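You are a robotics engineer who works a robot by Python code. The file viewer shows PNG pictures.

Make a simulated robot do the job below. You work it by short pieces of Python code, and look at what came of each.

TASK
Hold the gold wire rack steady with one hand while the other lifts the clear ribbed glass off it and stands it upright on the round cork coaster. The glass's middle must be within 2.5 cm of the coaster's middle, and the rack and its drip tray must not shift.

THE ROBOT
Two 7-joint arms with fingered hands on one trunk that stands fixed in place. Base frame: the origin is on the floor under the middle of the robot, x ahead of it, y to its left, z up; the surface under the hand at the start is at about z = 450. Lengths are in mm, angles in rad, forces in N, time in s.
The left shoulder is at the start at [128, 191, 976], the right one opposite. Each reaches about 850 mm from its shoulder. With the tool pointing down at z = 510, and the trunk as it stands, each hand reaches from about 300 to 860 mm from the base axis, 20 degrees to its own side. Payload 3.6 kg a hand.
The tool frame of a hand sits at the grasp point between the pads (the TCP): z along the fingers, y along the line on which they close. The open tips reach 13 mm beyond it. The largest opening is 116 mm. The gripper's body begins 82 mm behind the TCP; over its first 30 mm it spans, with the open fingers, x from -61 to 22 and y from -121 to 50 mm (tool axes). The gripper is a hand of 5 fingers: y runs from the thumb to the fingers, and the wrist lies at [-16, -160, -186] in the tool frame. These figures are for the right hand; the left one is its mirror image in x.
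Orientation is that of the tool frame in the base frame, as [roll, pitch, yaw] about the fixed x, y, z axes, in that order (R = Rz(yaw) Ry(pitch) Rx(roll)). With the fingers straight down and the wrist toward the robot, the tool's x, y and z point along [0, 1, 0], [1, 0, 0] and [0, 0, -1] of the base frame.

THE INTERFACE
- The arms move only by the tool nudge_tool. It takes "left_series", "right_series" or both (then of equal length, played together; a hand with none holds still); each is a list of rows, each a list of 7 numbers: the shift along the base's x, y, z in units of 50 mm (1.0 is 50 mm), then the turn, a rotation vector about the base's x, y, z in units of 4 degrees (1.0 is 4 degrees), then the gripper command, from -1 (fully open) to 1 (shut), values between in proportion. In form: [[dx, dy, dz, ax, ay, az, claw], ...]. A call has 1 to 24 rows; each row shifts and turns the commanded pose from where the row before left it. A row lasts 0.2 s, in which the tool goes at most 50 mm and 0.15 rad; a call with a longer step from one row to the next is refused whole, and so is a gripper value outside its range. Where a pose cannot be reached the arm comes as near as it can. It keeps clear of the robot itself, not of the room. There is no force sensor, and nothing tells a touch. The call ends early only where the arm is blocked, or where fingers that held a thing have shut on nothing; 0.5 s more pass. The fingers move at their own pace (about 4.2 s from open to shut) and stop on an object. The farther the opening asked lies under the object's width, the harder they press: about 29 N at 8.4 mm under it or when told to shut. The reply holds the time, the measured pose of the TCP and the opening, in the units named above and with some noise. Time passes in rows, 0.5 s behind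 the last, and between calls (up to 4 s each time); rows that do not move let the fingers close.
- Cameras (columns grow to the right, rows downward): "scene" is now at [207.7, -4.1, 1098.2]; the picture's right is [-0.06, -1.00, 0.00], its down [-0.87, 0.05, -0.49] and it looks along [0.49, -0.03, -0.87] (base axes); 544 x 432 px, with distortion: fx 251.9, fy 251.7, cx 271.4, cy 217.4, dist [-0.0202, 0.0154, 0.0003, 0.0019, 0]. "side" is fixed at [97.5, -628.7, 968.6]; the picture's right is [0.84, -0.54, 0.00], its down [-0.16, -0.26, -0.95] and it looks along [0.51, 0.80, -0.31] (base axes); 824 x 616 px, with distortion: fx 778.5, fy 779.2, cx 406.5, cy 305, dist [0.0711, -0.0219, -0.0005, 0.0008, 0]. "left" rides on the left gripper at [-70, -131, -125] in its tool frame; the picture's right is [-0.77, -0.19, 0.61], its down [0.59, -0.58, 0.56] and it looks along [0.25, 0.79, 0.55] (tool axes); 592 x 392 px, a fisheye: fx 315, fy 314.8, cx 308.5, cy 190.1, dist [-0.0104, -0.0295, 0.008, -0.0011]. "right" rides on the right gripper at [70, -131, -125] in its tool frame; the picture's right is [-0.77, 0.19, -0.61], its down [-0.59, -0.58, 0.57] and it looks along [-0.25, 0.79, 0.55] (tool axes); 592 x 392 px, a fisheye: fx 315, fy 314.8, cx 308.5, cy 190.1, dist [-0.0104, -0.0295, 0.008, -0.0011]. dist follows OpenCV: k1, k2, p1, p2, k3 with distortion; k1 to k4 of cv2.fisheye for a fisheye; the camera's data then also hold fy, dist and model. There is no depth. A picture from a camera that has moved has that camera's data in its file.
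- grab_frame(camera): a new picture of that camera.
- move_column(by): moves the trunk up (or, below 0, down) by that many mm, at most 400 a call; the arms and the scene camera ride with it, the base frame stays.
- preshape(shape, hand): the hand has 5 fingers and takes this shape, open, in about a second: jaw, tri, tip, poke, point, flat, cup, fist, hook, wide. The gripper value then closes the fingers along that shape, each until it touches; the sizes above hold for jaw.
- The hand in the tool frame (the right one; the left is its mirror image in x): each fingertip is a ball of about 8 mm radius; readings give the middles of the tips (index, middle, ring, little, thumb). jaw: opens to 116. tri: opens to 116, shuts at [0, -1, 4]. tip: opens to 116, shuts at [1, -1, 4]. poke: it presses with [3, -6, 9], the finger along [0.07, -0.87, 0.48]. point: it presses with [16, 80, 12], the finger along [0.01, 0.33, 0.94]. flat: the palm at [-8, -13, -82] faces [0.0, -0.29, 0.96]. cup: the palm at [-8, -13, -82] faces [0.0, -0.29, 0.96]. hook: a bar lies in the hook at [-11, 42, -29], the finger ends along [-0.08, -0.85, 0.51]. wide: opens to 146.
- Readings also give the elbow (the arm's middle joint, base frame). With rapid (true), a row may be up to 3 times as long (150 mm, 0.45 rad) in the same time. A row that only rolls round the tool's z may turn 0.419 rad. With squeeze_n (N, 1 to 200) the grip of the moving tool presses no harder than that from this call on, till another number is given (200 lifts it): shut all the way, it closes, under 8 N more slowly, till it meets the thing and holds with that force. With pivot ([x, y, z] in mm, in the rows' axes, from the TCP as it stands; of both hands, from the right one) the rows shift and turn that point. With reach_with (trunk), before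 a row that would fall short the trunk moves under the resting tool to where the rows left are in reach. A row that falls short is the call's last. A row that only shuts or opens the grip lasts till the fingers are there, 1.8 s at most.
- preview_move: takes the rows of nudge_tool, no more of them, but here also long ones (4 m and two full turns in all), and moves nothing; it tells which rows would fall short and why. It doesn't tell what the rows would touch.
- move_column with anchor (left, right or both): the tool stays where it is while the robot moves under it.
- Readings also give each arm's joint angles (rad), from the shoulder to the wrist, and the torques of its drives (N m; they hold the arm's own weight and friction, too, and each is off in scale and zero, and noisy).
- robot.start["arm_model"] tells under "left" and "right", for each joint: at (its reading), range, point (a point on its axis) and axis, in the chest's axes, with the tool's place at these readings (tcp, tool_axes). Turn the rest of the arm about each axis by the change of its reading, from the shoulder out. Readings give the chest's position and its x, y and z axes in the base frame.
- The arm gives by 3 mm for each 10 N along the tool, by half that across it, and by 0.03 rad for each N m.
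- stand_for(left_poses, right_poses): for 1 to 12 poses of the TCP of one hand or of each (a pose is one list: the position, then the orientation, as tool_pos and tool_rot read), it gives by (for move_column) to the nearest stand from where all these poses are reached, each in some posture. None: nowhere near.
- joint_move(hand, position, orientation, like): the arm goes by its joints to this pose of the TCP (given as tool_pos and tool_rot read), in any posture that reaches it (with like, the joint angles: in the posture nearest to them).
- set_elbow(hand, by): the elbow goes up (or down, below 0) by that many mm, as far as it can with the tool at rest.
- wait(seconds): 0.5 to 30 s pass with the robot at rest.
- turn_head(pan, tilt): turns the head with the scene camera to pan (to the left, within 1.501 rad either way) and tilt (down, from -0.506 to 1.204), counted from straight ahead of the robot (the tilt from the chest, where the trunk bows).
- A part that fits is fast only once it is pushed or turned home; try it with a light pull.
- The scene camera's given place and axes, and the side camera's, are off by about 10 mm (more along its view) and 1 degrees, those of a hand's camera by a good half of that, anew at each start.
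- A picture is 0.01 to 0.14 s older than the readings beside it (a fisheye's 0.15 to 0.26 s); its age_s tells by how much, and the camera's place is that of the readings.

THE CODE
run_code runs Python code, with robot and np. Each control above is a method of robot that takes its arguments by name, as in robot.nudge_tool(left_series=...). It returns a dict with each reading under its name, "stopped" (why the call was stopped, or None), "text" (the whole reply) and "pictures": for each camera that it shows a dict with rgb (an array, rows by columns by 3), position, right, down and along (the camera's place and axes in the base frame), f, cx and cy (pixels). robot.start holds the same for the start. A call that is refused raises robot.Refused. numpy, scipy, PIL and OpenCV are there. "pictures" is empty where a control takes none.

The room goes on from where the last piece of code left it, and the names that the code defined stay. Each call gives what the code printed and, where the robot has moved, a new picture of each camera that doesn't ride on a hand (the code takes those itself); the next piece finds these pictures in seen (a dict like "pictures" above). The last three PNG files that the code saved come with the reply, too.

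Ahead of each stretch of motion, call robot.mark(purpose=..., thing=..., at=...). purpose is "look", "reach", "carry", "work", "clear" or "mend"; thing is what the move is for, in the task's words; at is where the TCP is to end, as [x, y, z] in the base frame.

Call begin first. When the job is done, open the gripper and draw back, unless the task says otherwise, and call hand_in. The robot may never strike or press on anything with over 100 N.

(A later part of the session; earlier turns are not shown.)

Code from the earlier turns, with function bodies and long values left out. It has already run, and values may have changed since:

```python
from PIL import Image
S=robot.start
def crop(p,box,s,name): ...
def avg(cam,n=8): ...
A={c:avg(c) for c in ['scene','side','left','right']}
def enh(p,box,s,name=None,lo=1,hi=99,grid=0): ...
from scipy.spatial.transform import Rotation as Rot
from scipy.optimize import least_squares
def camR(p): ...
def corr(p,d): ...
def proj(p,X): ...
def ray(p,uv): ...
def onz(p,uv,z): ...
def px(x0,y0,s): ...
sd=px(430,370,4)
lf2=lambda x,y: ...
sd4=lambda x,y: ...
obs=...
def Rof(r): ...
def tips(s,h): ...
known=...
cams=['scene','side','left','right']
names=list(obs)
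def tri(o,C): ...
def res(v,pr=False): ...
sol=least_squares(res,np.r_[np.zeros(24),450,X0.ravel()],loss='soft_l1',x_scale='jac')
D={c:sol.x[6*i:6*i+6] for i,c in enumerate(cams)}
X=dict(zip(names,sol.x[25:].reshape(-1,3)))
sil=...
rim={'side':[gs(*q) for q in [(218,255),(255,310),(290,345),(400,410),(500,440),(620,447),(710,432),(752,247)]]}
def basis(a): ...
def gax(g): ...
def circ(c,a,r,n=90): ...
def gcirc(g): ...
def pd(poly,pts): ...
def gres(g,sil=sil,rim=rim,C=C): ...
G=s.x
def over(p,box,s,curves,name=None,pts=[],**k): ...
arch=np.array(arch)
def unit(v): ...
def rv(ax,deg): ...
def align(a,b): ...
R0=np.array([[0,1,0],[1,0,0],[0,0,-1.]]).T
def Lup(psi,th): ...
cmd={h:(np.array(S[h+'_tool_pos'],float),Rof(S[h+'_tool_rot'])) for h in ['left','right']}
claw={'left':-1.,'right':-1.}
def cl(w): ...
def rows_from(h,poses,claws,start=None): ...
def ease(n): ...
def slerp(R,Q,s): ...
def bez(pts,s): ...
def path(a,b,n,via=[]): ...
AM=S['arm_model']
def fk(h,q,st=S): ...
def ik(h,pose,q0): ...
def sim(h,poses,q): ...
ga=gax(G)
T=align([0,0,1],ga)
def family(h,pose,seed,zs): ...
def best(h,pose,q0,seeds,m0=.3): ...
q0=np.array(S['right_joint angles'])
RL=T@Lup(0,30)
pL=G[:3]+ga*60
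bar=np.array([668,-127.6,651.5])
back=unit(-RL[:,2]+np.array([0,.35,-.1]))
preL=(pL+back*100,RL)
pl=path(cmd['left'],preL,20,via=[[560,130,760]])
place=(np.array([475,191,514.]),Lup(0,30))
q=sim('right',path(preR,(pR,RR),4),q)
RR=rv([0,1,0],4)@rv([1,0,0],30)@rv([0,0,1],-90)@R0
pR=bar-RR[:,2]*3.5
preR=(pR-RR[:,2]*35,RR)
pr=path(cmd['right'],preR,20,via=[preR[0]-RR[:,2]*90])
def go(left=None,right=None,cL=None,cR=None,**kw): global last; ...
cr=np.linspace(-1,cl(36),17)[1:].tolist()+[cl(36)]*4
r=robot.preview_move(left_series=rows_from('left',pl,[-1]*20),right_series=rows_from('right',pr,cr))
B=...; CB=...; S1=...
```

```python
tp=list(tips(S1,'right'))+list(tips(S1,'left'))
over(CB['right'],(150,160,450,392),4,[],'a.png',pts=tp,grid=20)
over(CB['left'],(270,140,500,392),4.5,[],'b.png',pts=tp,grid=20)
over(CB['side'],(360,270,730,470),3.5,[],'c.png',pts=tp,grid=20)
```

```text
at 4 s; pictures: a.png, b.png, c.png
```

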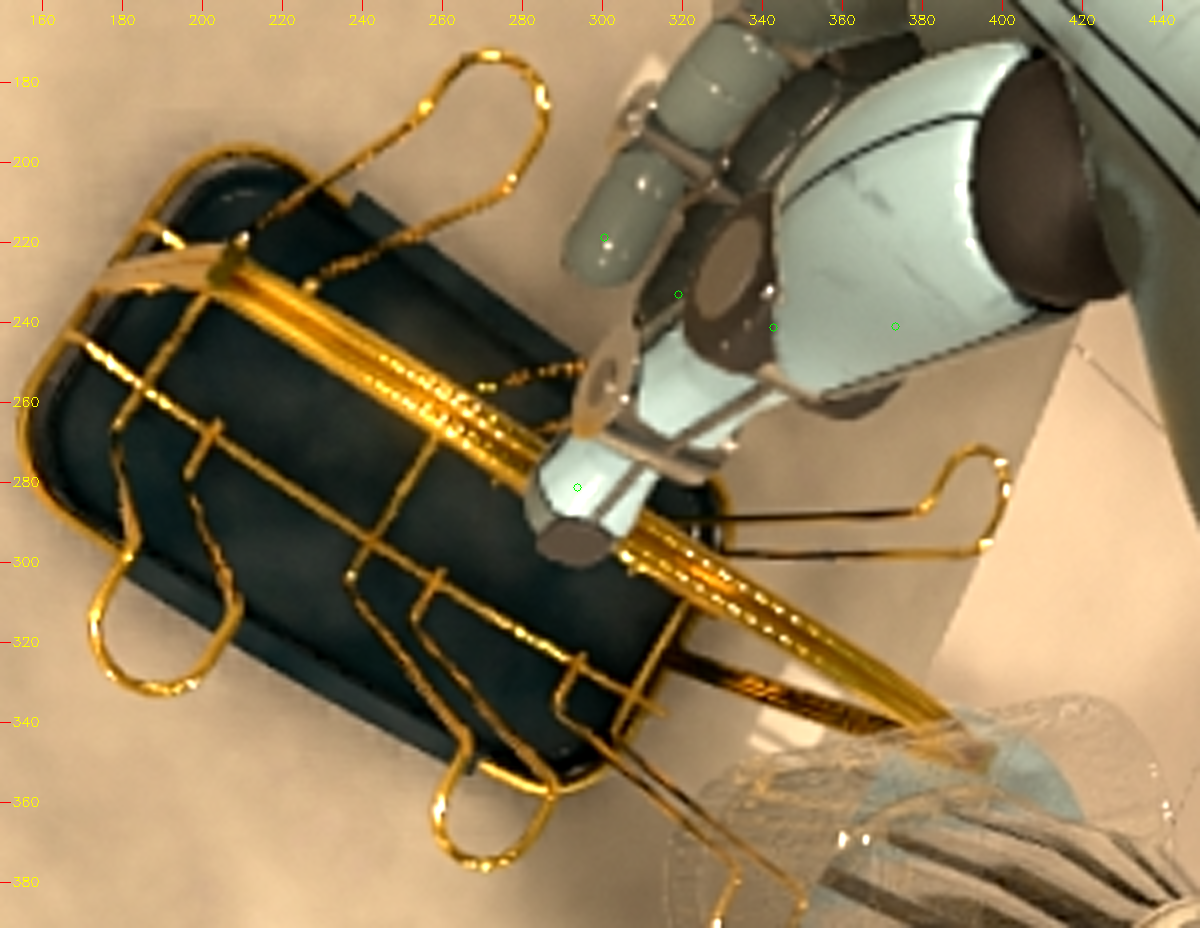

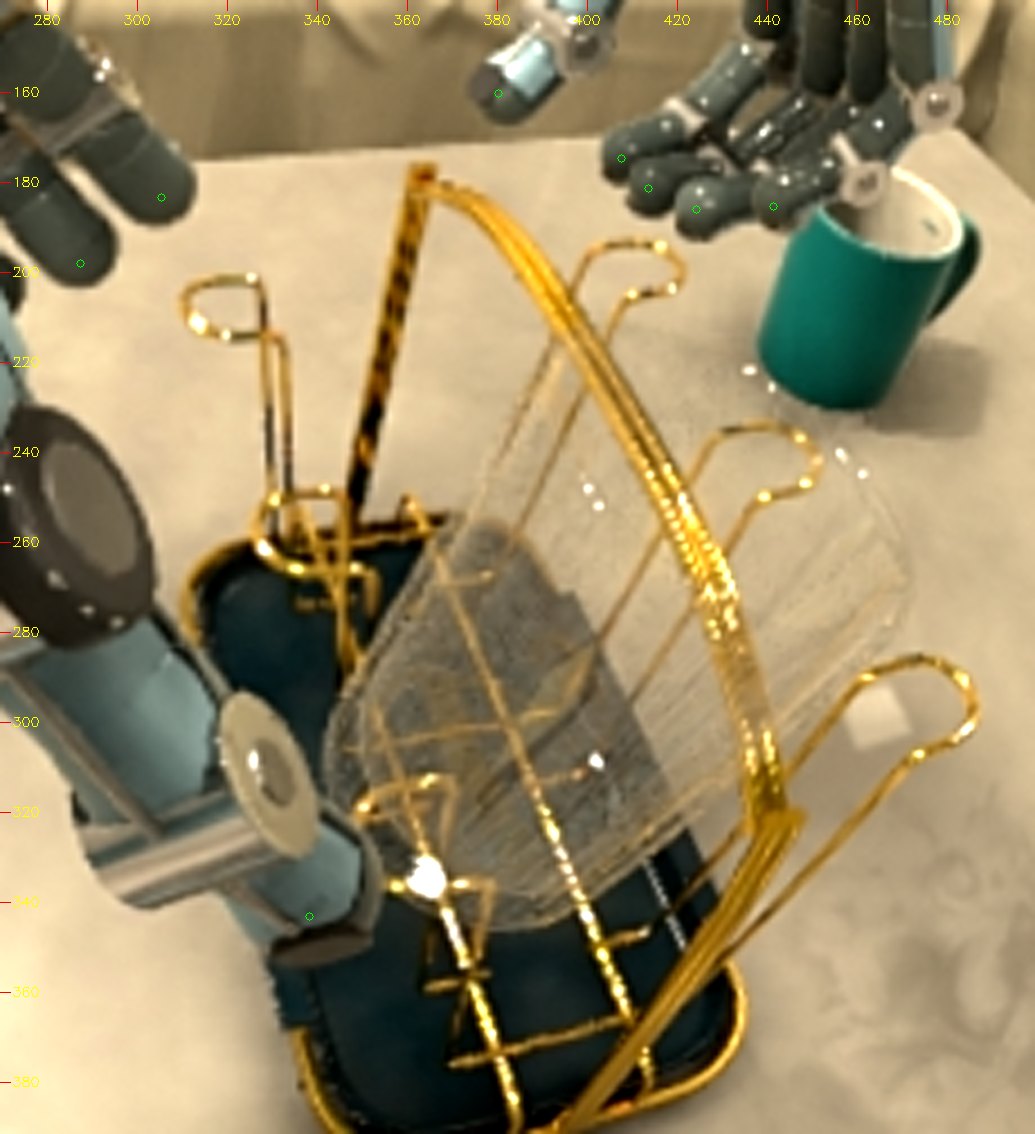

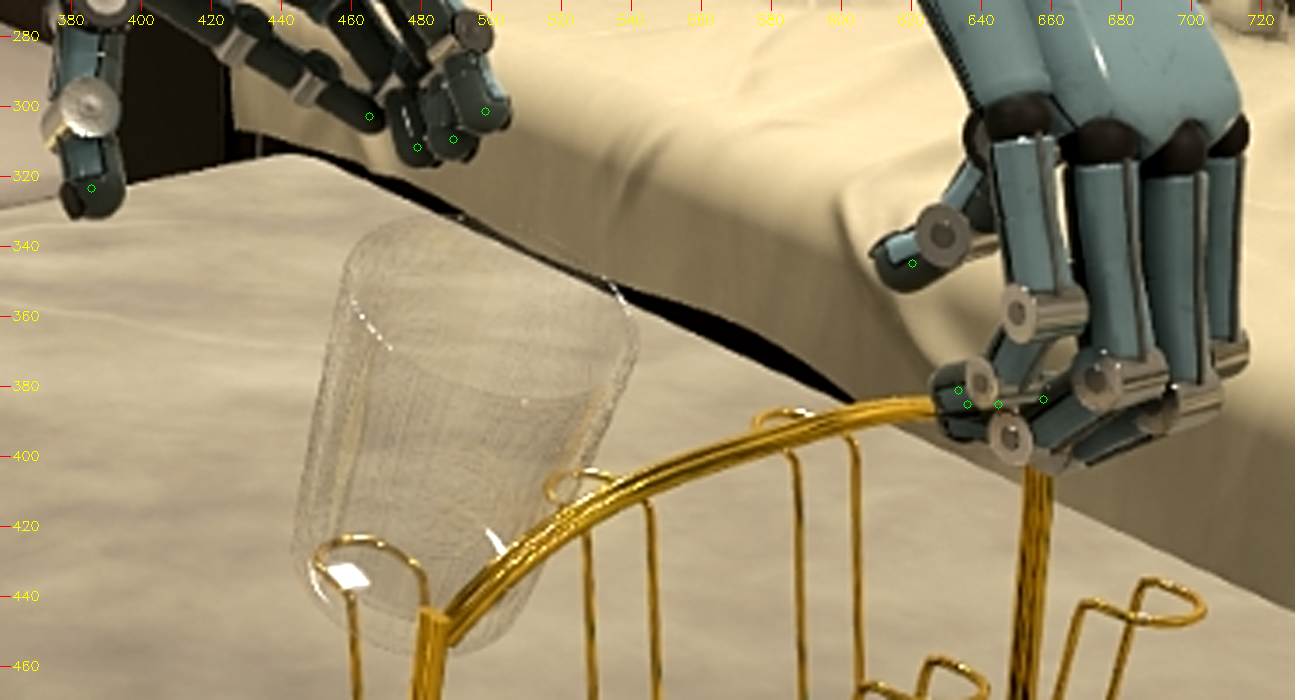

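```python
r1=px(150,160,4);l1=px(270,140,4.5);s1=px(360,270,3.5);c1=px(220,80,6)
add={'farpost':dict(right1=r1(226,267),left1=l1(423,169)),'nearpost':dict(left1=l1(777,820),right1=r1(985,762)),'nearpostbot':dict(right1=r1(668,657)),
'R1n':dict(right1=r1(980,551),left1=l1(910,762)),'R1f':dict(right1=r1(920,512),left1=l1(858,683)),'R2n':dict(left1=l1(758,499)),'R2f':dict(left1=l1(717,435)),
'R3n':dict(right1=r1(503,193),left1=l1(626,298)),'R3f':dict(right1=r1(420,117),left1=l1(590,250)),'R1nb':dict(left1=l1(640,1016)),'R1fb':dict(left1=l1(648,933)),
'L1n':dict(right1=r1(802,893),left1=l1(488,885)),'L1f':dict(right1=r1(738,868),left1=l1(450,779)),'L2f':dict(right1=r1(468,742),left1=l1(343,492)),
'L3n':dict(right1=r1(236,603),left1=l1(282,339)),'L3f':dict(right1=r1(133,543),left1=l1(260,280))}
obs2={n:{**obs[n],**add.get(n,{})} for n in names}
V={**A,'right1':B['right'],'left1':B['left'],'scene1':B['scene']}
t1r,t1l=tips(S1,'right'),tips(S1,'left')
kn=[(c,x,uv,0 if i<5 else 1,2.) for i,(c,x,uv) in enumerate(known)]
kn+=[('right1',t1r[0],r1(604,244),2,1.5),('right1',t1r[4],r1(574,492),2,3),('left1',t1r[0],l1(627,156),2,1),('left1',t1r[1],l1(654,187),2,1),('left1',t1r[2],l1(704,209),2,1),('left1',t1r[3],l1(783,202),2,1),('left1',t1r[4],l1(504,92),2,1.5),
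('left1',t1l[0],l1(158,186),3,1.5),('left1',t1l[1],l1(79,247),3,1.5),('side',t1r[4],s1(907,264),2,1.5),('side',t1l[4],s1(96,191),3,1.5),('side',t1l[0],s1(487,110),3,1),('side',t1l[1],s1(453,140),3,1),('side',t1l[2],s1(418,145),3,1),('side',t1l[3],s1(366,114),3,1),
('scene1',t1l[0],c1(273,345),3,.6),('scene1',t1l[1],c1(233,376),3,.6),('scene1',t1l[2],c1(184,393),3,.6),('scene1',t1l[4],c1(271,691),3,1),('scene1',t1r[0],c1(636,293),2,.6),('scene1',t1r[4],c1(530,253),2,1)]
aobs={'side':[sd(*q) for q in [(240,312),(300,255),(380,195),(460,155),(560,115),(660,85),(760,65),(830,72),(890,103)]],
'right1':[r1(*q) for q in [(300,320),(380,372),(450,415),(510,455),(640,543),(720,593),(800,644),(880,695)]],
'left1':[l1(*q) for q in [(480,212),(540,283),(600,377),(660,478),(705,570),(745,690)]]}
def archc(a,n=200):
    x=np.linspace(495,730,n);u=(x-612)/110;return np.c_[x,a[0]+a[1]*u,a[2]+a[3]*u+a[4]*u**2+a[5]*u**4]
def pline(uv,pts):
    a=uv[:-1];b=uv[1:];out=[]
    for q in pts:
        t=np.clip(((q-a)*(b-a)).sum(1)/((b-a)**2).sum(1),0,1);e=a+t[:,None]*(b-a)-q;i=np.linalg.norm(e,axis=1).argmin();d=unit(b[i]-a[i]);out.append(d[0]*e[i,1]-d[1]*e[i,0])
    return np.array(out)
hv={'right':0,'left':1,'right1':2,'left1':3}
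def mk(v):
    Cn={}
    for c in V:
        i=cams.index(c.rstrip('1'));d=v[6*i:6*i+6].copy()
        if c in hv: d[3:]+=v[37+3*hv[c]:40+3*hv[c]]
        Cn[c]=corr(V[c],d)
        if c in hv: Cn[c]['position']=Cn[c]['position']+v[25+3*hv[c]:28+3*hv[c]]
    return Cn
def res2(v,pr=False):
    Cn=mk(v);Xs=v[55:].reshape(-1,3);r=[]
    for i,c in enumerate(cams):
        k=1 if i<2 else .55
        r+=list(v[6*i:6*i+3]/(np.array([7,7,14])*k))+list(v[6*i+3:6*i+6]/(.012*k))
    r.append((v[24]-450)/3);r+=list(v[25:37]/.8)+list(v[37:49]/.003)
    for n,x in zip(names,Xs):
        for c,uv in obs2[n].items():
            e=proj(Cn[c],x)[0]-uv; r+=list(e/(.8 if c in('side','left1','right1') else .5))
            if pr and np.abs(e).max()>1.2: print(n,c,e)
        if n[0]=='t': r.append((x[2]-v[24])/.5)
    for c,x,uv,j,sg in kn:
        e=proj(Cn[c],x+v[25+3*j:28+3*j])[0]-uv; r+=list(e/sg)
        if pr and np.abs(e).max()>1.2: print(c,j,e)
    for c,p in aobs.items(): r+=list(pline(proj(Cn[c],archc(v[49:55])),np.array(p))/.7)
    return np.array(r)
v0=np.r_[sol.x[:25],np.zeros(24),-127.8,0,654,0,-15,-10,sol.x[25:]]
sol2=least_squares(res2,v0,loss='soft_l1',x_scale='jac',max_nfev=40);v=sol2.x;res2(v,True)
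D={c:v[6*i:6*i+6] for i,c in enumerate(cams)};C2=mk(v);X=dict(zip(names,v[55:].reshape(-1,3)))
for c in cams: print(c,D[c][:3],np.degrees(D[c][3:]))
print(v[24],v[25:37].reshape(4,3),np.degrees(v[37:49]).reshape(4,3),v[49:55])
for n in names[:19]: print(n,X[n])
AR=archc(v[49:55]);print(AR[110:170:8])
sil2={k:list(p) for k,p in sil.items()};del sil2['scene'][5]
sil2['left1']=[l1(*q) for q in [(322,760),(345,680),(400,590),(450,515),(540,370),(912,590),(890,645),(800,718),(680,835),(590,905),(520,930)]]
sil2['right1']=[r1(*q) for q in [(665,880),(690,815),(740,770),(860,735),(1000,705),(1090,697),(1140,730),(1172,810)]]
rim2={'side':rim['side'],'left1':[l1(*q) for q in [(588,489),(599,505),(750,370),(772,386),(841,455),(863,473)]]}
s=least_squares(lambda g:gres(g,sil2,rim2,C2),G,x_scale=[1,1,1,.01,.01,1,1,1],loss='soft_l1');G=s.x;print(G,gax(G),G[:3]+gax(G)*60);print(s.fun)
over(C2['left1'],(270,140,500,392),4,list(gcirc(G))+[AR],'a.png')
over(C2['right1'],(150,160,450,392),3,list(gcirc(G))+[AR],'b.png')
```

```text
R2n left1 [-0.3   1.37]
R3n right1 [ 0.36 -1.42]
R1nb left1 [ 8.77 -2.96]
L3n right1 [-0.08  1.99]
side 0 [ 1.47 -0.49]
side 0 [-0.1   1.85]
side 0 [-0.43  1.2 ]
side 1 [-1.2  -0.93]
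left1 3 [ 1.76 -0.39]
left1 3 [1.33 0.73]
side 2 [ 1.34 -0.73]
scene [ 3.56 -4.53 12.51] [-0.89  0.49 -0.16]
side [-7.2  -5.06 -6.98] [-0.16  0.27 -0.17]
left [-1.92  3.71 -5.48] [0.17 0.04 0.27]
right [  1.8   -4.36 -15.2 ] [ 0.02  0.13 -0.63]
450.060533016356 [[ 0.12 -0.06  0.1 ]
 [ 0.02 -0.27 -0.02]
 [-0.38 -0.19 -0.04]
 [ 0.49  0.67 -0.1 ]] [[-0.12  0.14  0.13]
 [-0.01  0.15  0.06]
 [ 0.13 -0.1  -0.86]
 [ 0.04 -0.13 -0.01]] [-129.32    0.92  654.63   -0.39   -8.17  -17.56]
farpost [ 726.84 -128.73  633.73]
nearpost [ 494.75 -129.58  634.11]
nearpostbot [ 486.49 -129.06  459.44]
R1n [ 509.71 -185.53  609.84]
R1f [ 535.6  -184.81  608.83]
R2n [ 596.58 -185.05  609.35]
R2f [ 622.22 -184.48  609.53]
R3n [ 683.57 -184.4   609.41]
R3f [ 708.99 -184.57  609.94]
R1nb [ 508.8  -167.06  485.63]
R1fb [ 534.6  -166.85  485.23]
R2nb [ 595.91 -166.55  485.09]
R2fb [ 622.57 -165.62  483.85]
L1n [508.49 -75.32 610.64]
L1f [534.71 -75.54 611.65]
L2f [621.06 -74.83 611.23]
L3n [682.47 -74.09 610.99]
L3f [708.24 -73.98 611.07]
coaster [472.97 189.47 453.95]
[[ 624.9  -129.22  654.47]
 [ 634.35 -129.14  654.18]
 [ 643.79 -129.06  653.71]
 [ 653.24 -128.98  652.99]
 [ 662.69 -128.9   651.92]
 [ 672.14 -128.82  650.41]
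 [ 681.58 -128.74  648.3 ]
 [ 691.03 -128.66  645.45]]
[527.11 -76.38 615.16   0.02  -0.34  96.12  34.35  40.09] [ 0.02 -0.32  0.95] [528.21 -95.62 671.98]
[ 0.4   0.88  0.77 -0.93  0.49  1.54  1.04  0.44  0.4   0.02  1.06  1.03  0.45  0.11 -0.54 -0.78 -0.26 -0.62 -0.5   1.76  2.6   1.06  1.19  1.37 -0.4  -0.63
 -0.38  0.74 -0.35 -1.85 -1.9  -0.11  0.64  0.59  0.17 -1.   -0.36 -0.4  -1.24 -0.61  0.19 -0.62  1.12  0.43 -0.94 -2.3  -1.18  1.17 -0.03  1.63 -0.07 -1.77
 -0.57 -2.03 -2.28  0.49  1.55  0.54  0.88  0.62 -0.6  -0.46 -0.19 -0.19 -0.41 -0.81 -0.13 -0.79 -0.67 -0.25  0.03 -0.29 -1.95 -0.9 ]
at 4 s; pictures: a.png, b.png
```

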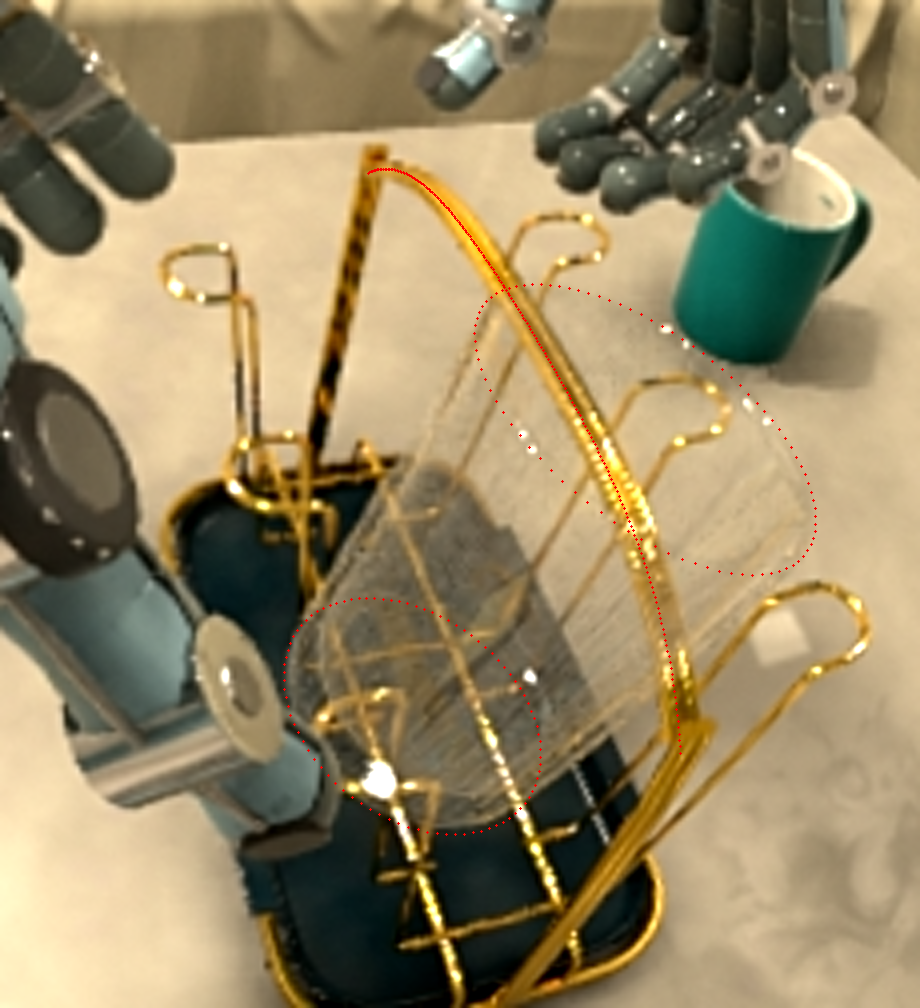

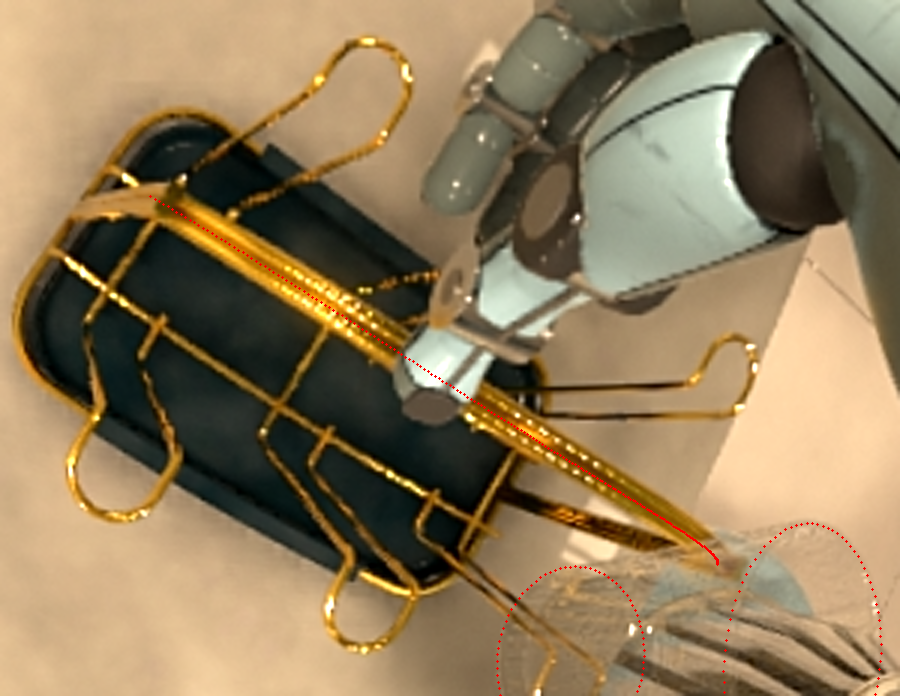

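```python
ga=gax(G);T=align([0,0,1],ga);RL=T@Lup(0,30)
pL=G[:3]+ga*59-3*(T@np.array([0,-1.,0]))+0.5*RL[:,1]
RR=rv([0,1,0],7)@rv([1,0,0],28)@rv([0,0,1],-90)@R0;bar=np.array([666,-128.9,651.4]);pR=bar-RR[:,2]*3.0+0.3*RR[:,1]
eL=np.array([-1.3,-.7,.2]);eR=np.array([1.2,-.4,0])
pl=path(cmd['left'],(pL-eL,RL),9);pr=path(cmd['right'],(pR-eR,RR),9)
robot.mark(purpose='reach',thing='gold wire rack',at=pR.tolist())
go(pl,pr,[-1]*6+[cl(112),cl(107),cl(102)],np.linspace(cl(36),cl(24),10)[1:]);S2=last
def look(n=5):
    B={c:avg(c,n) for c in cams};return {c:corr(B[c],D[c]) for c in cams}
CB=look();tp=list(tips(last,'right'))+list(tips(last,'left'))
print(pL,pR)
over(CB['right'],(150,120,450,392),3.5,[AR],'a.png',pts=tp,grid=20)
over(CB['left'],(200,60,500,392),3.2,list(gcirc(G))+[AR],'b.png',pts=tp,grid=20)
over(CB['scene'],(250,100,370,240),7,list(gcirc(G))+[AR],'c.png',pts=tp,grid=20)
```

```text
time_s: 6.6
left_tool_pos: [530.2, -91.4, 673.6]
left_tool_rot: [-3.121, 0.717, 1.585]
left_grip_width: 100.4
left_shape: jaw
left_fingertips: [[-8.8, 57.8, 5.6], [9.8, 58.1, 3.7], [28.0, 60.0, -0.3], [43.9, 61.9, -17.1], [-0.2, -59.5, 4.4]]
left_joint angles: [0.52, 0.288, -0.618, 2.155, 0.005, -1.154, 1.262]
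left_joint torques: [10.14, -2.36, 2.05, 8.25, -0.72, 1.64, -0.2]
left_elbow: [208.9, 249.9, 676.1]
right_tool_pos: [663.3, -130.4, 653.6]
right_tool_rot: [-2.648, 0.124, -0.002]
right_grip_width: 24.5
right_shape: jaw
right_fingertips: [[8.8, 20.1, 5.2], [-10.7, 20.1, 5.1], [-27.3, 20.6, -0.6], [-44.2, 24.4, -16.1], [0.5, -20.9, 3.9]]
right_joint angles: [1.569, 0.569, -1.122, 0.956, -1.993, 1.813, -0.916]
right_joint torques: [19.66, 4.16, 6.43, 1.31, -0.5, 0.57, 0.07]
right_elbow: [437.7, -239.5, 921.9]
left joints allow a turn about the tool's z of: [3.316, -0.873]
right joints allow a turn about the tool's z of: [0.175, -1.92]
trunk travel left (down, up): [-173.0, 589.0]
chest position: [91.9, -0.3, 981.0]
chest axes: [[0.9515, 0.0, -0.3075], [0.0, 1.0, 0.0], [0.3075, 0.0, 0.9515]]
head pan, tilt: [-0.056, 1.059]
stopped None
left err [0.2  0.36 1.82] [ 0.2  -0.16 -0.14]
right err [-1.81 -0.23 -0.29] [ 0.28  0.1  -0.15]
[528.7  -92.46 671.98] [ 666.31 -130.57  653.89]
at 7 s; pictures: scene, side, a.png, b.png, c.png
```

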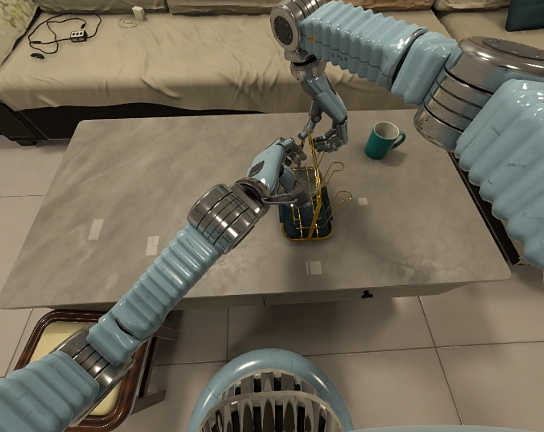

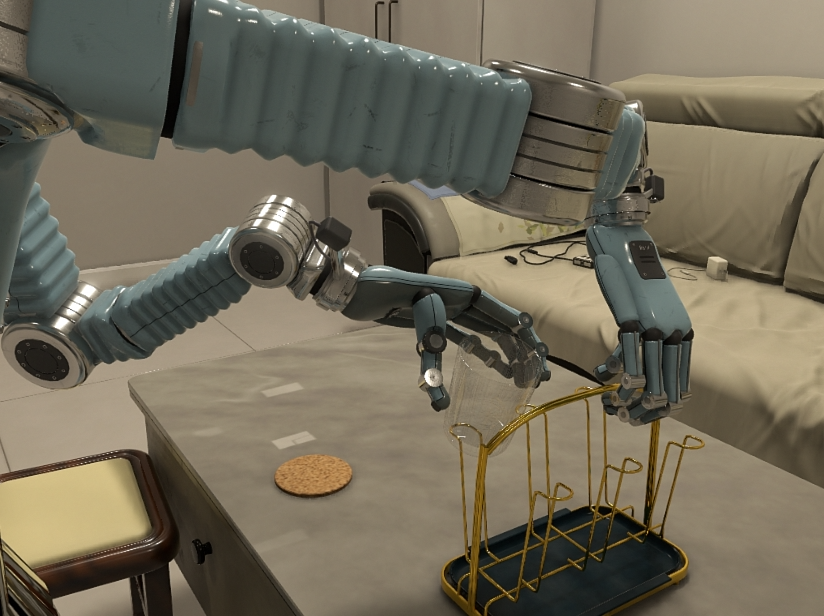

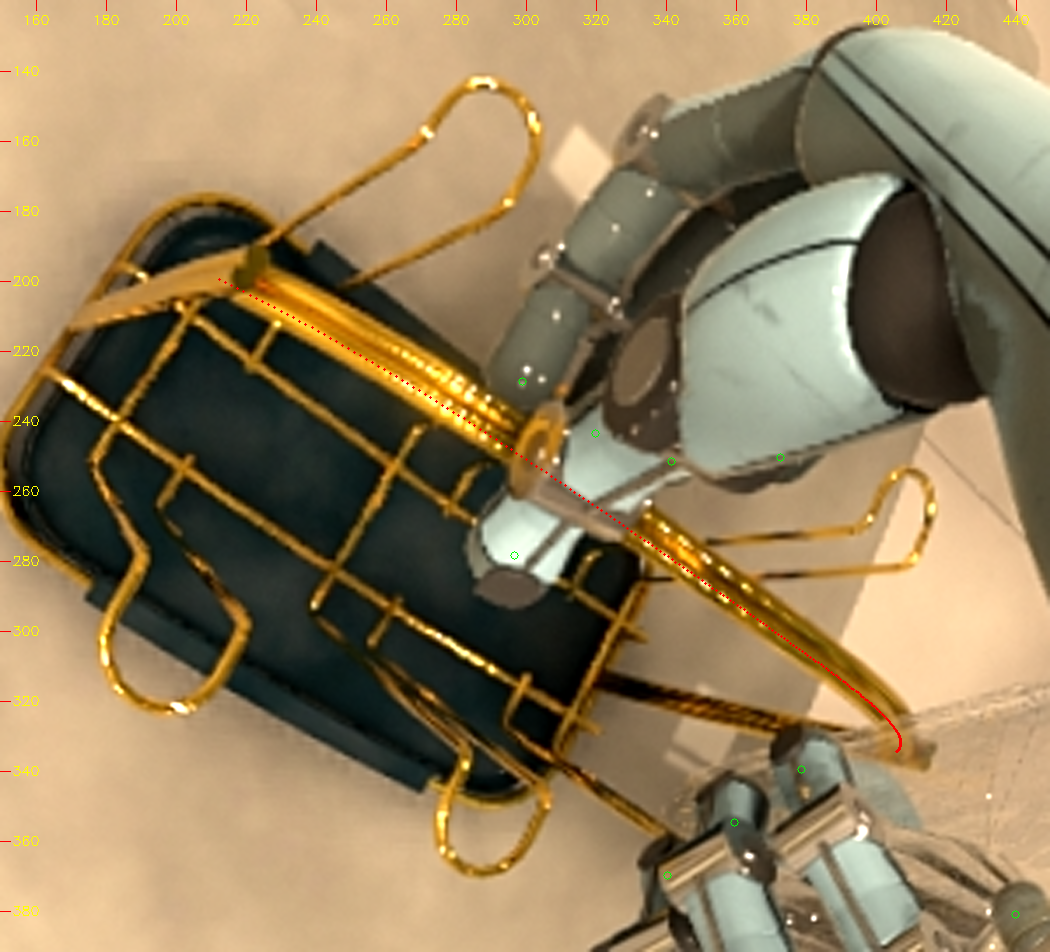

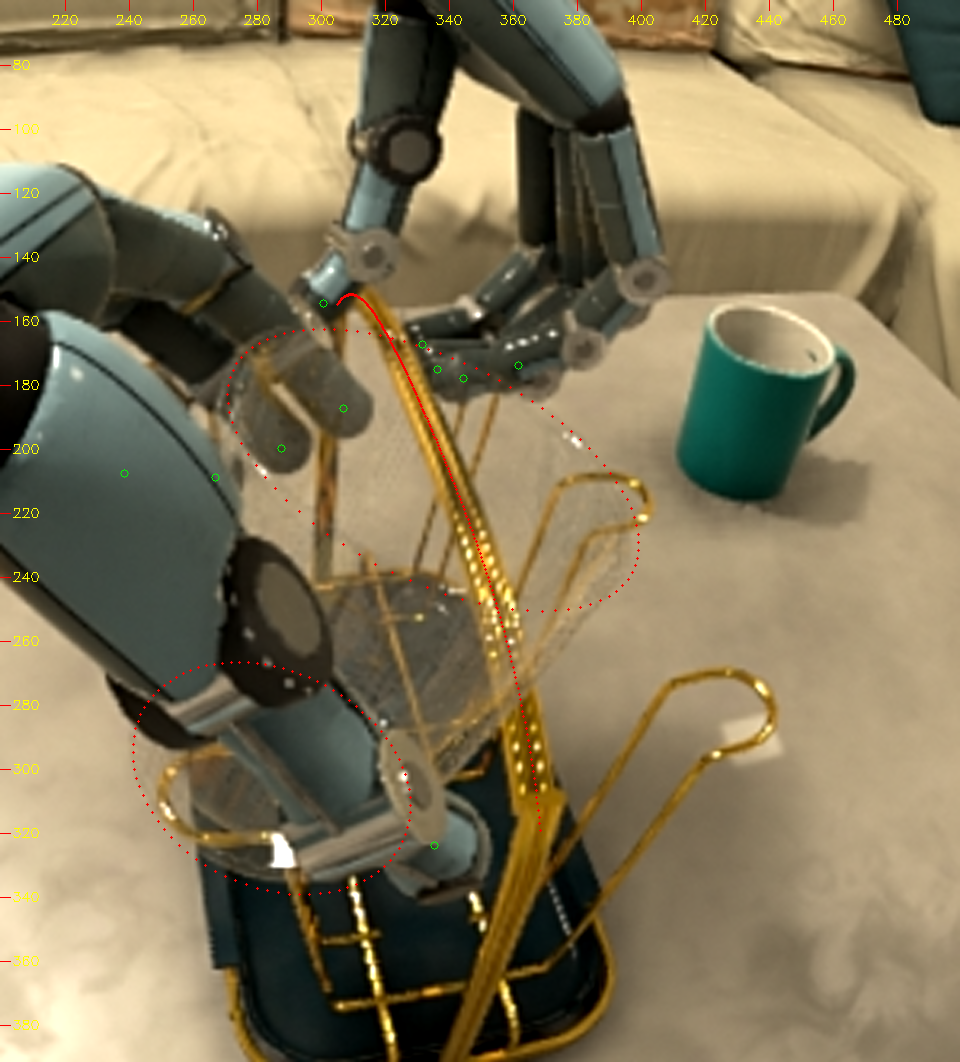

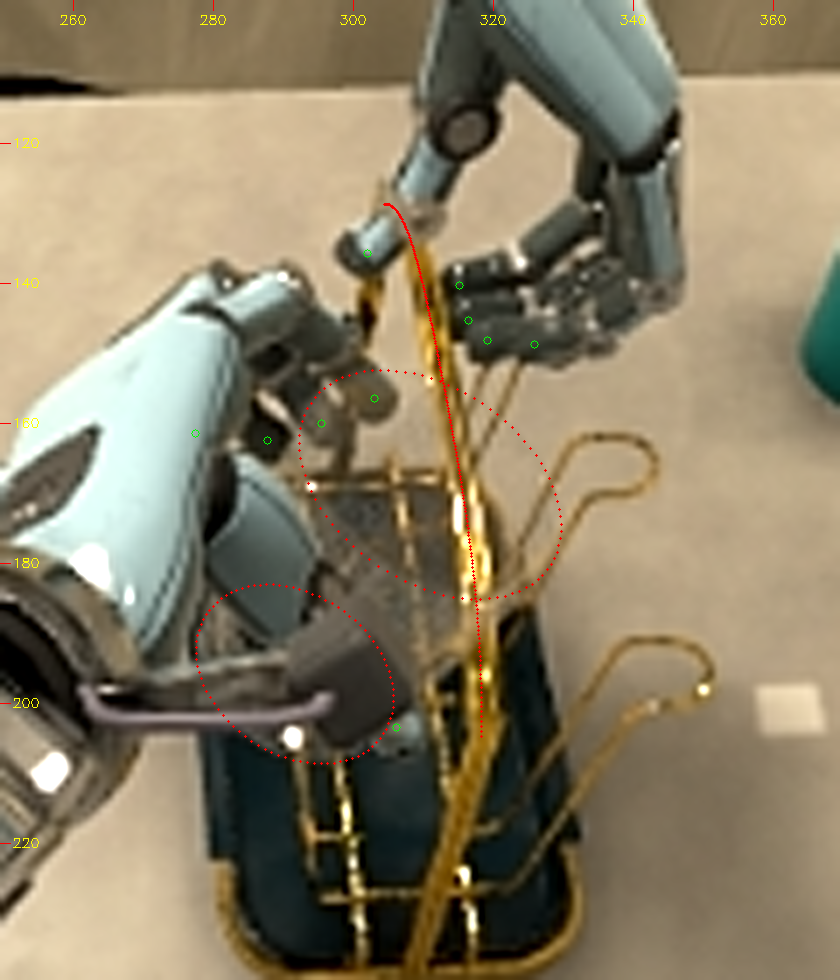

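```python
tgt=(cmd['right'][0]+[0,-1.5,0.3],RR)
robot.mark(purpose='reach',thing='gold wire rack',at=tgt[0].tolist())
go(None,path(cmd['right'],tgt,2)+[tgt]*5,cR=[cl(w) for w in [20,16,12,8,4,0,0]],squeeze_n=15);S3=last
CB=look();tp=list(tips(last,'right'))+list(tips(last,'left'));rp=[X[n] for n in names[:18]]
over(CB['side'],(400,300,720,616),3.2,list(gcirc(G)),'a.png',pts=rp,grid=20)
over(CB['left'],(200,60,500,392),3.2,list(gcirc(G)),'b.png',pts=rp,grid=20)
over(CB['right'],(150,120,450,392),3,[AR],'c.png',pts=tp,grid=20)
```

```text
time_s: 9.2
left_tool_pos: [530.3, -91.0, 673.4]
left_tool_rot: [-3.121, 0.717, 1.585]
left_grip_width: 101.4
left_shape: jaw
left_fingertips: [[-9.2, 57.4, 4.3], [9.7, 58.4, 3.5], [28.0, 60.0, -0.3], [43.9, 61.9, -17.1], [-0.3, -59.9, 4.8]]
left_joint angles: [0.52, 0.29, -0.618, 2.154, 0.007, -1.152, 1.26]
left_joint torques: [10.78, -1.76, 2.1, 8.71, -0.84, 1.51, -0.16]
left_elbow: [208.9, 249.9, 676.1]
right_tool_pos: [665.1, -130.3, 654.2]
right_tool_rot: [-2.656, 0.122, -0.006]
right_grip_width: 9.0
right_shape: jaw
right_fingertips: [[8.4, 11.0, 4.2], [-10.7, 10.8, 4.9], [-28.1, 10.3, 0.3], [-43.8, 11.0, -15.8], [0.4, -8.9, 2.8]]
right_joint angles: [1.574, 0.567, -1.126, 0.948, -1.995, 1.815, -0.922]
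right_joint torques: [18.32, 5.07, 5.22, 0.81, -0.82, 0.83, 0.07]
right_elbow: [437.3, -238.8, 918.6]
right joints allow a turn about the tool's z of: [0.175, -1.92]
trunk travel left (down, up): [-173.0, 589.0]
chest position: [91.8, -0.1, 981.0]
chest axes: [[0.9516, 0.0002, -0.3074], [-0.0003, 1.0, -0.0002], [0.3074, 0.0002, 0.9516]]
head pan, tilt: [-0.056, 1.059]
stopped None
left err [0.3  0.76 1.62] [ 0.2  -0.16 -0.14]
right err [-0.01  1.37  0.01] [-0.18 -0.01 -0.32]
at 9 s; pictures: scene, side, a.png, b.png, c.png
```

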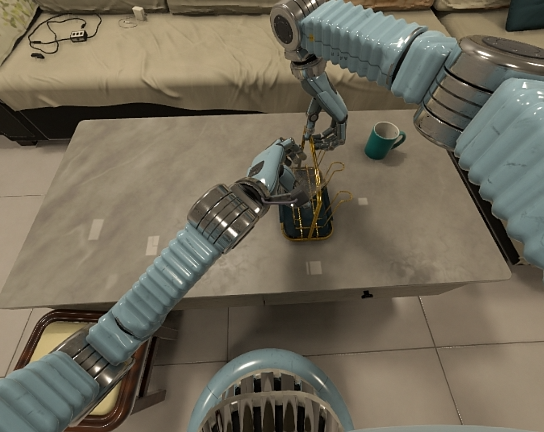

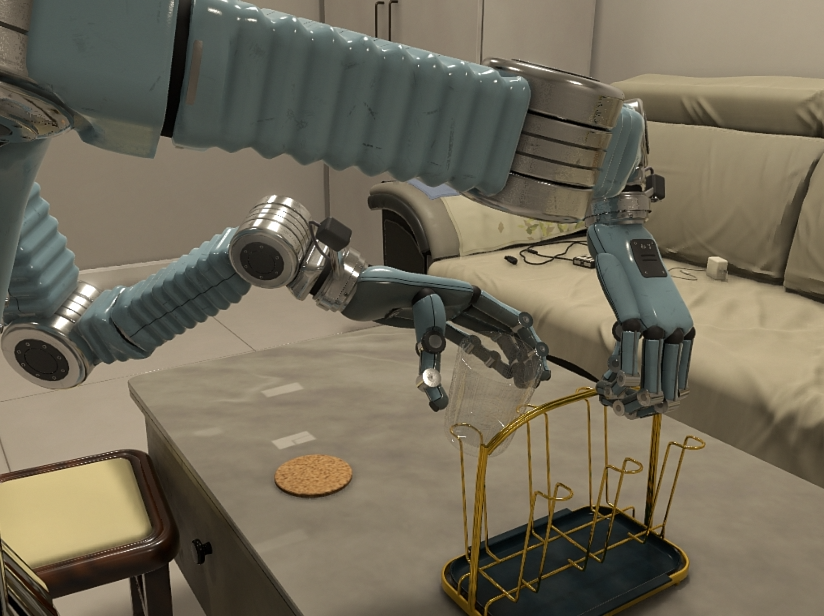

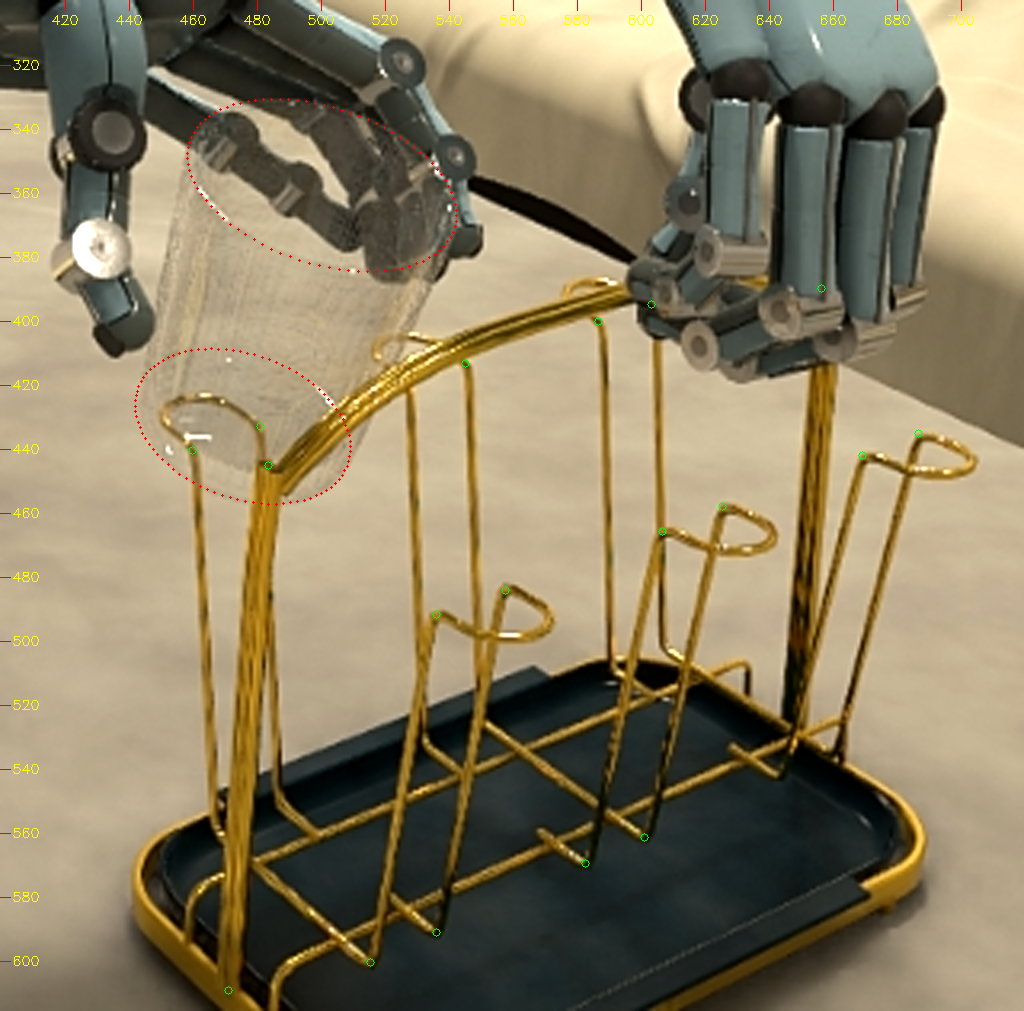

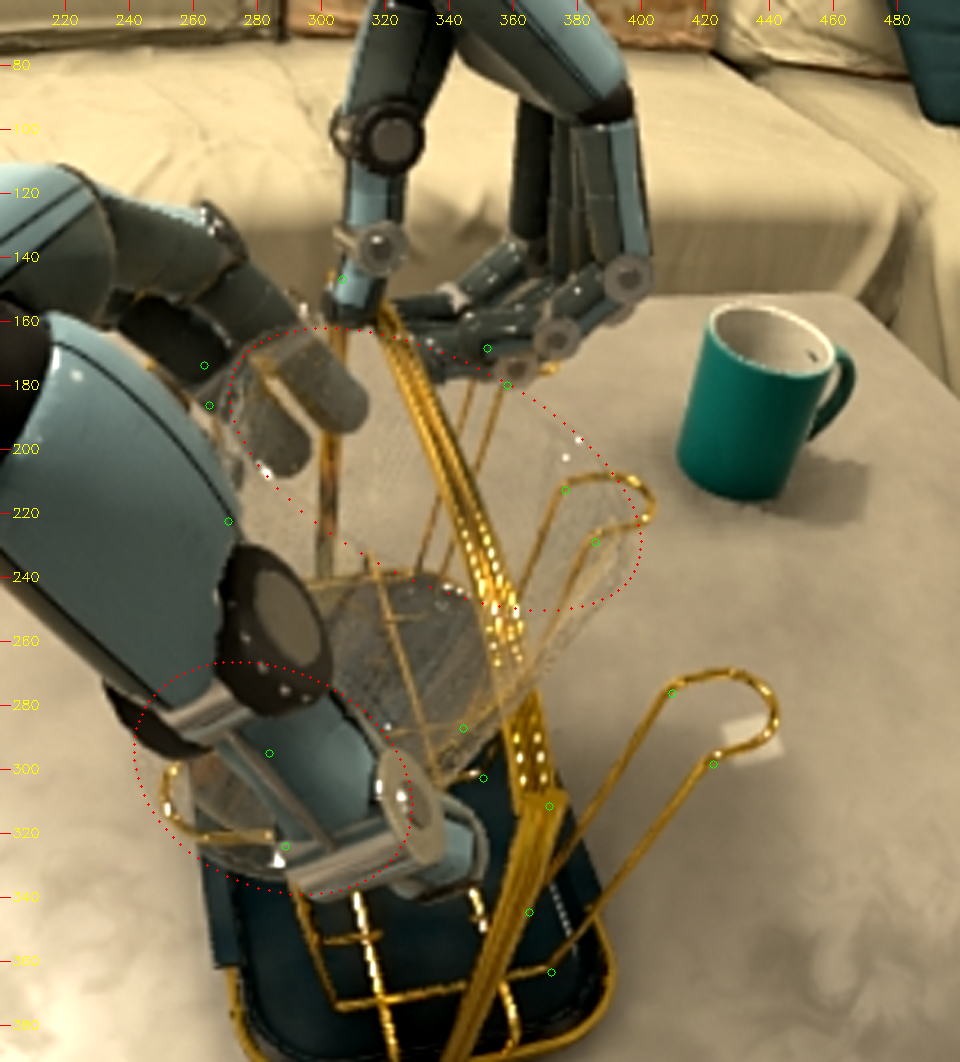

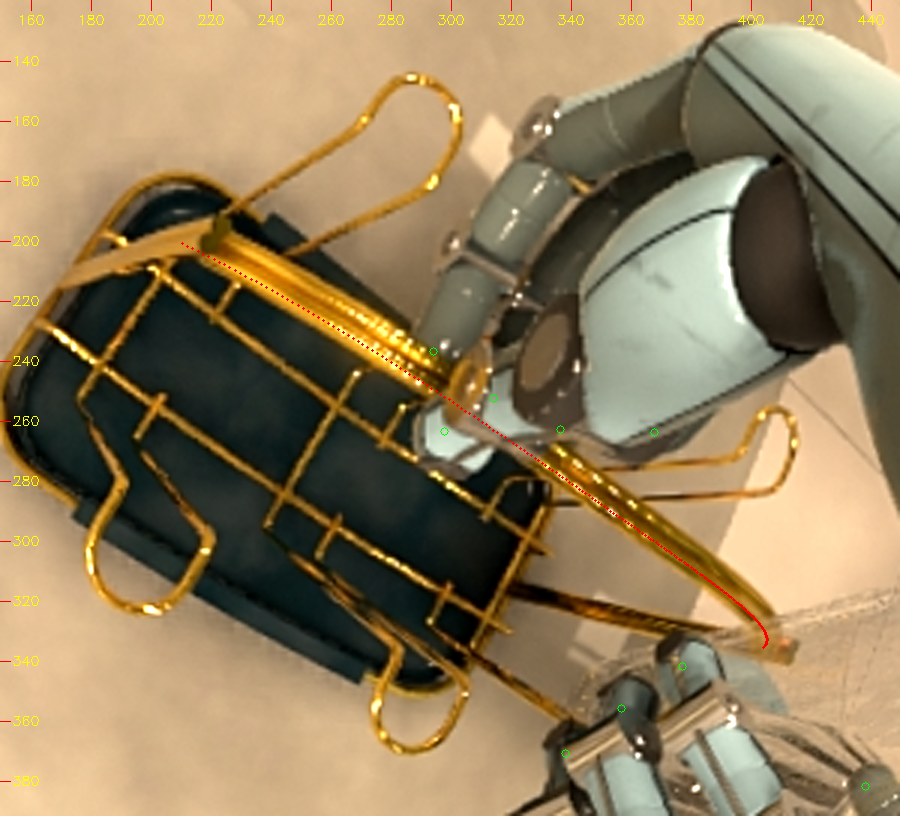

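```python
CB=look(10)
a=over(C2['side'],(430,320,570,470),5,list(gcirc(G)),lo=8,grid=10);b=over(CB['side'],(430,320,570,470),5,list(gcirc(G)),lo=25,grid=10)
Image.fromarray(np.hstack([a,b])).save('a.png')
over(CB['left'],(230,145,420,350),5,list(gcirc(G)),'b.png',grid=20,lo=25)
print(tips(last,'left'))
```

```text
[[ 587.74 -100.72  675.31]
 [ 588.55  -85.95  663.48]
 [ 590.    -69.66  654.3 ]
 [ 591.92  -46.63  656.48]
 [ 470.36  -94.42  670.91]]
at 9 s; pictures: a.png, b.png
```

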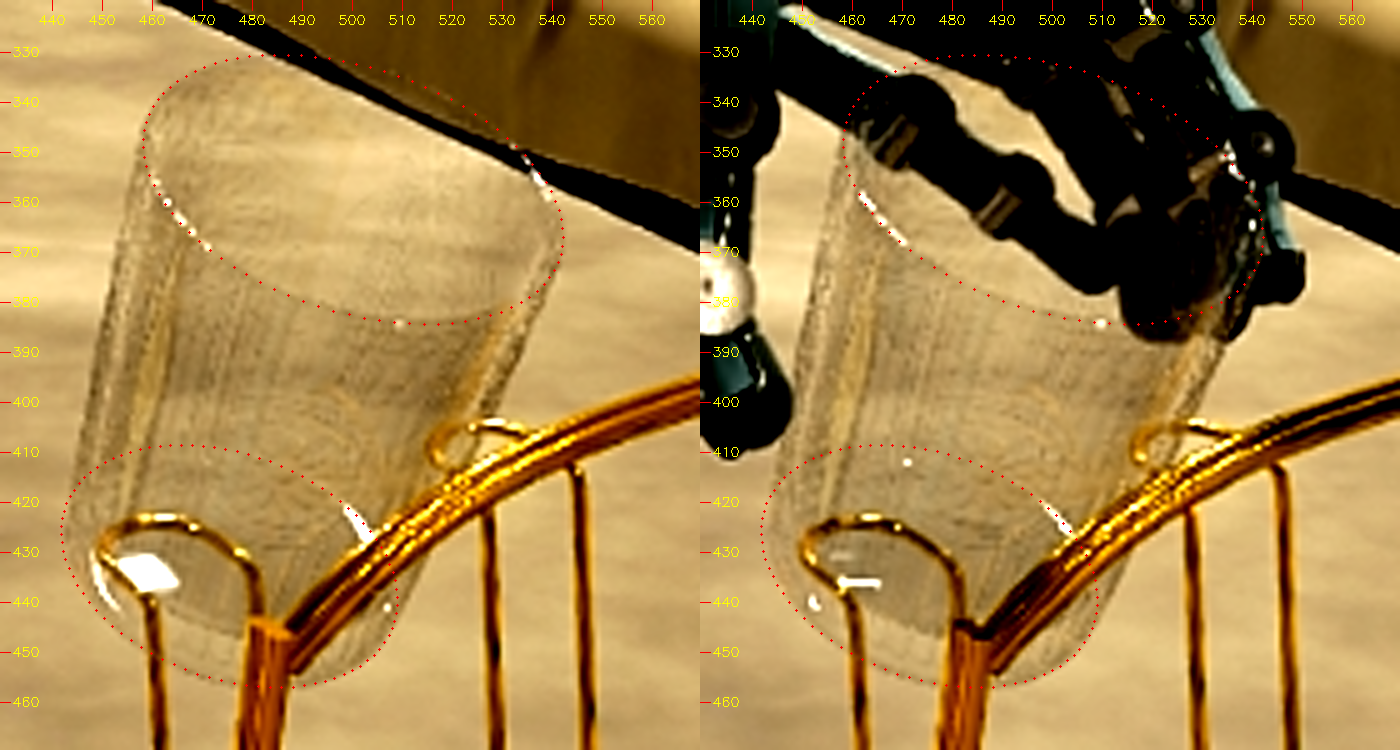

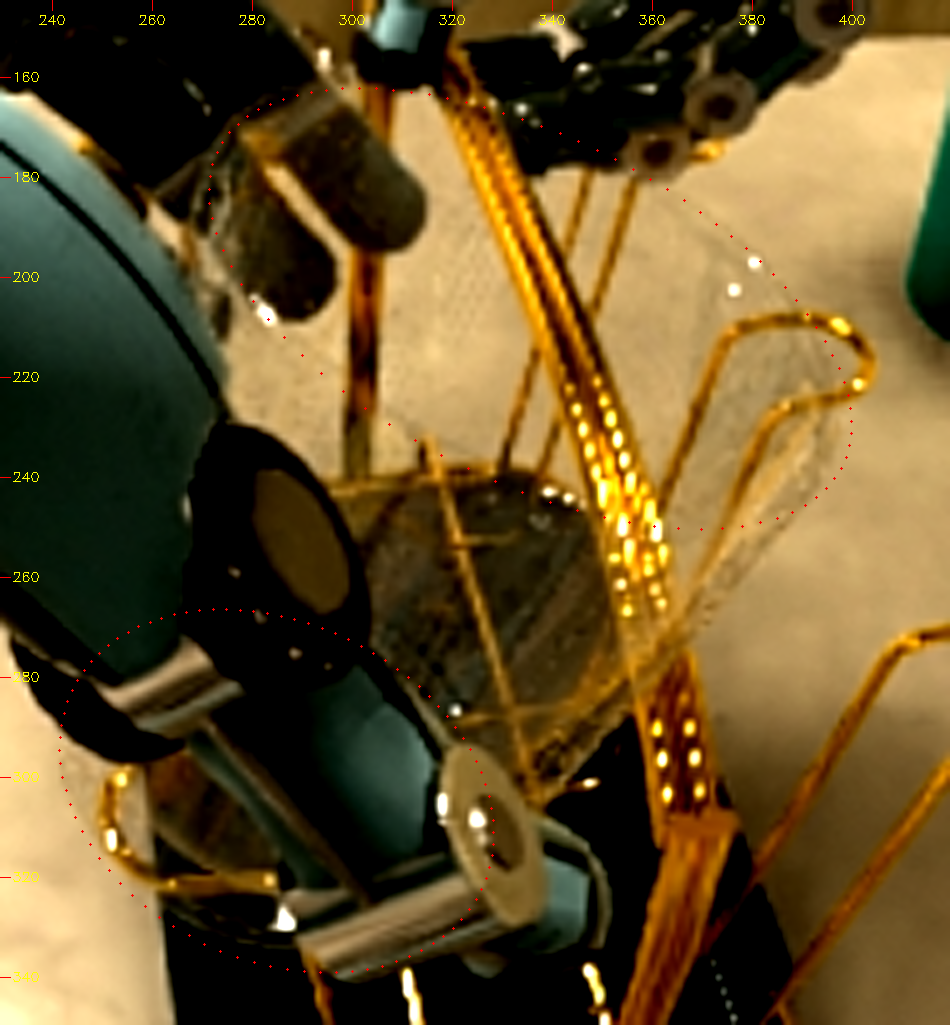

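```python
tgt=(cmd['left'][0]+[-0.8,-0.8,-0.8],RL)
robot.mark(purpose='reach',thing='clear ribbed glass',at=tgt[0].tolist())
go(path(cmd['left'],tgt,2)+[tgt]*6,None,cL=[cl(w) for w in [96,90,85,80,76,72,68,64]],squeeze_n=22);S4=last
CB=look(8);C4=CB;tp=list(tips(last,'left'));print(np.array(tp))
over(CB['side'],(400,300,720,616),3.2,list(gcirc(G)),'a.png',pts=rp,grid=20)
over(CB['left'],(230,145,420,350),5,list(gcirc(G)),'b.png',grid=20,lo=5)
```

```text
time_s: 11.9
left_tool_pos: [528.3, -93.6, 670.5]
left_tool_rot: [-3.121, 0.717, 1.585]
left_grip_width: 78.8
left_shape: jaw
left_fingertips: [[-8.8, 47.3, 4.8], [10.2, 47.7, 4.4], [26.7, 42.8, 0.0], [44.1, 45.2, -16.0], [-0.5, -46.0, 5.1]]
left_joint angles: [0.517, 0.286, -0.621, 2.15, -0.002, -1.145, 1.262]
left_joint torques: [10.17, -2.21, 1.71, 8.82, -0.74, 1.75, -0.12]
left_elbow: [207.4, 249.0, 682.2]
right_tool_pos: [664.9, -130.4, 654.2]
right_tool_rot: [-2.653, 0.122, -0.002]
right_grip_width: 9.0
right_shape: jaw
right_fingertips: [[8.4, 11.0, 4.2], [-8.7, 10.8, 4.0], [-28.1, 10.3, 0.3], [-43.8, 10.3, -15.9], [0.4, -8.9, 2.8]]
right_joint angles: [1.573, 0.571, -1.126, 0.953, -1.995, 1.815, -0.92]
right_joint torques: [17.3, 5.52, 5.15, 0.76, -0.63, 1.15, 0.04]
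right_elbow: [437.7, -238.4, 918.6]
left joints allow a turn about the tool's z of: [3.142, -0.873]
trunk travel left (down, up): [-173.0, 589.0]
chest position: [91.9, -0.1, 981.0]
chest axes: [[0.9515, 0.0001, -0.3075], [-0.0002, 1.0, -0.0002], [0.3075, 0.0003, 0.9515]]
head pan, tilt: [-0.056, 1.059]
stopped None
left err [-0.9  -1.04 -0.48] [ 0.2  -0.16 -0.14]
right err [-0.21  1.27  0.01] [-0.01 -0.01 -0.11]
[[ 575.63 -103.36  671.93]
 [ 575.84  -88.77  659.74]
 [ 570.81  -73.45  652.29]
 [ 573.2   -49.82  652.88]
 [ 482.25  -97.36  667.7 ]]
at 12 s; pictures: scene, side, a.png, b.png
```

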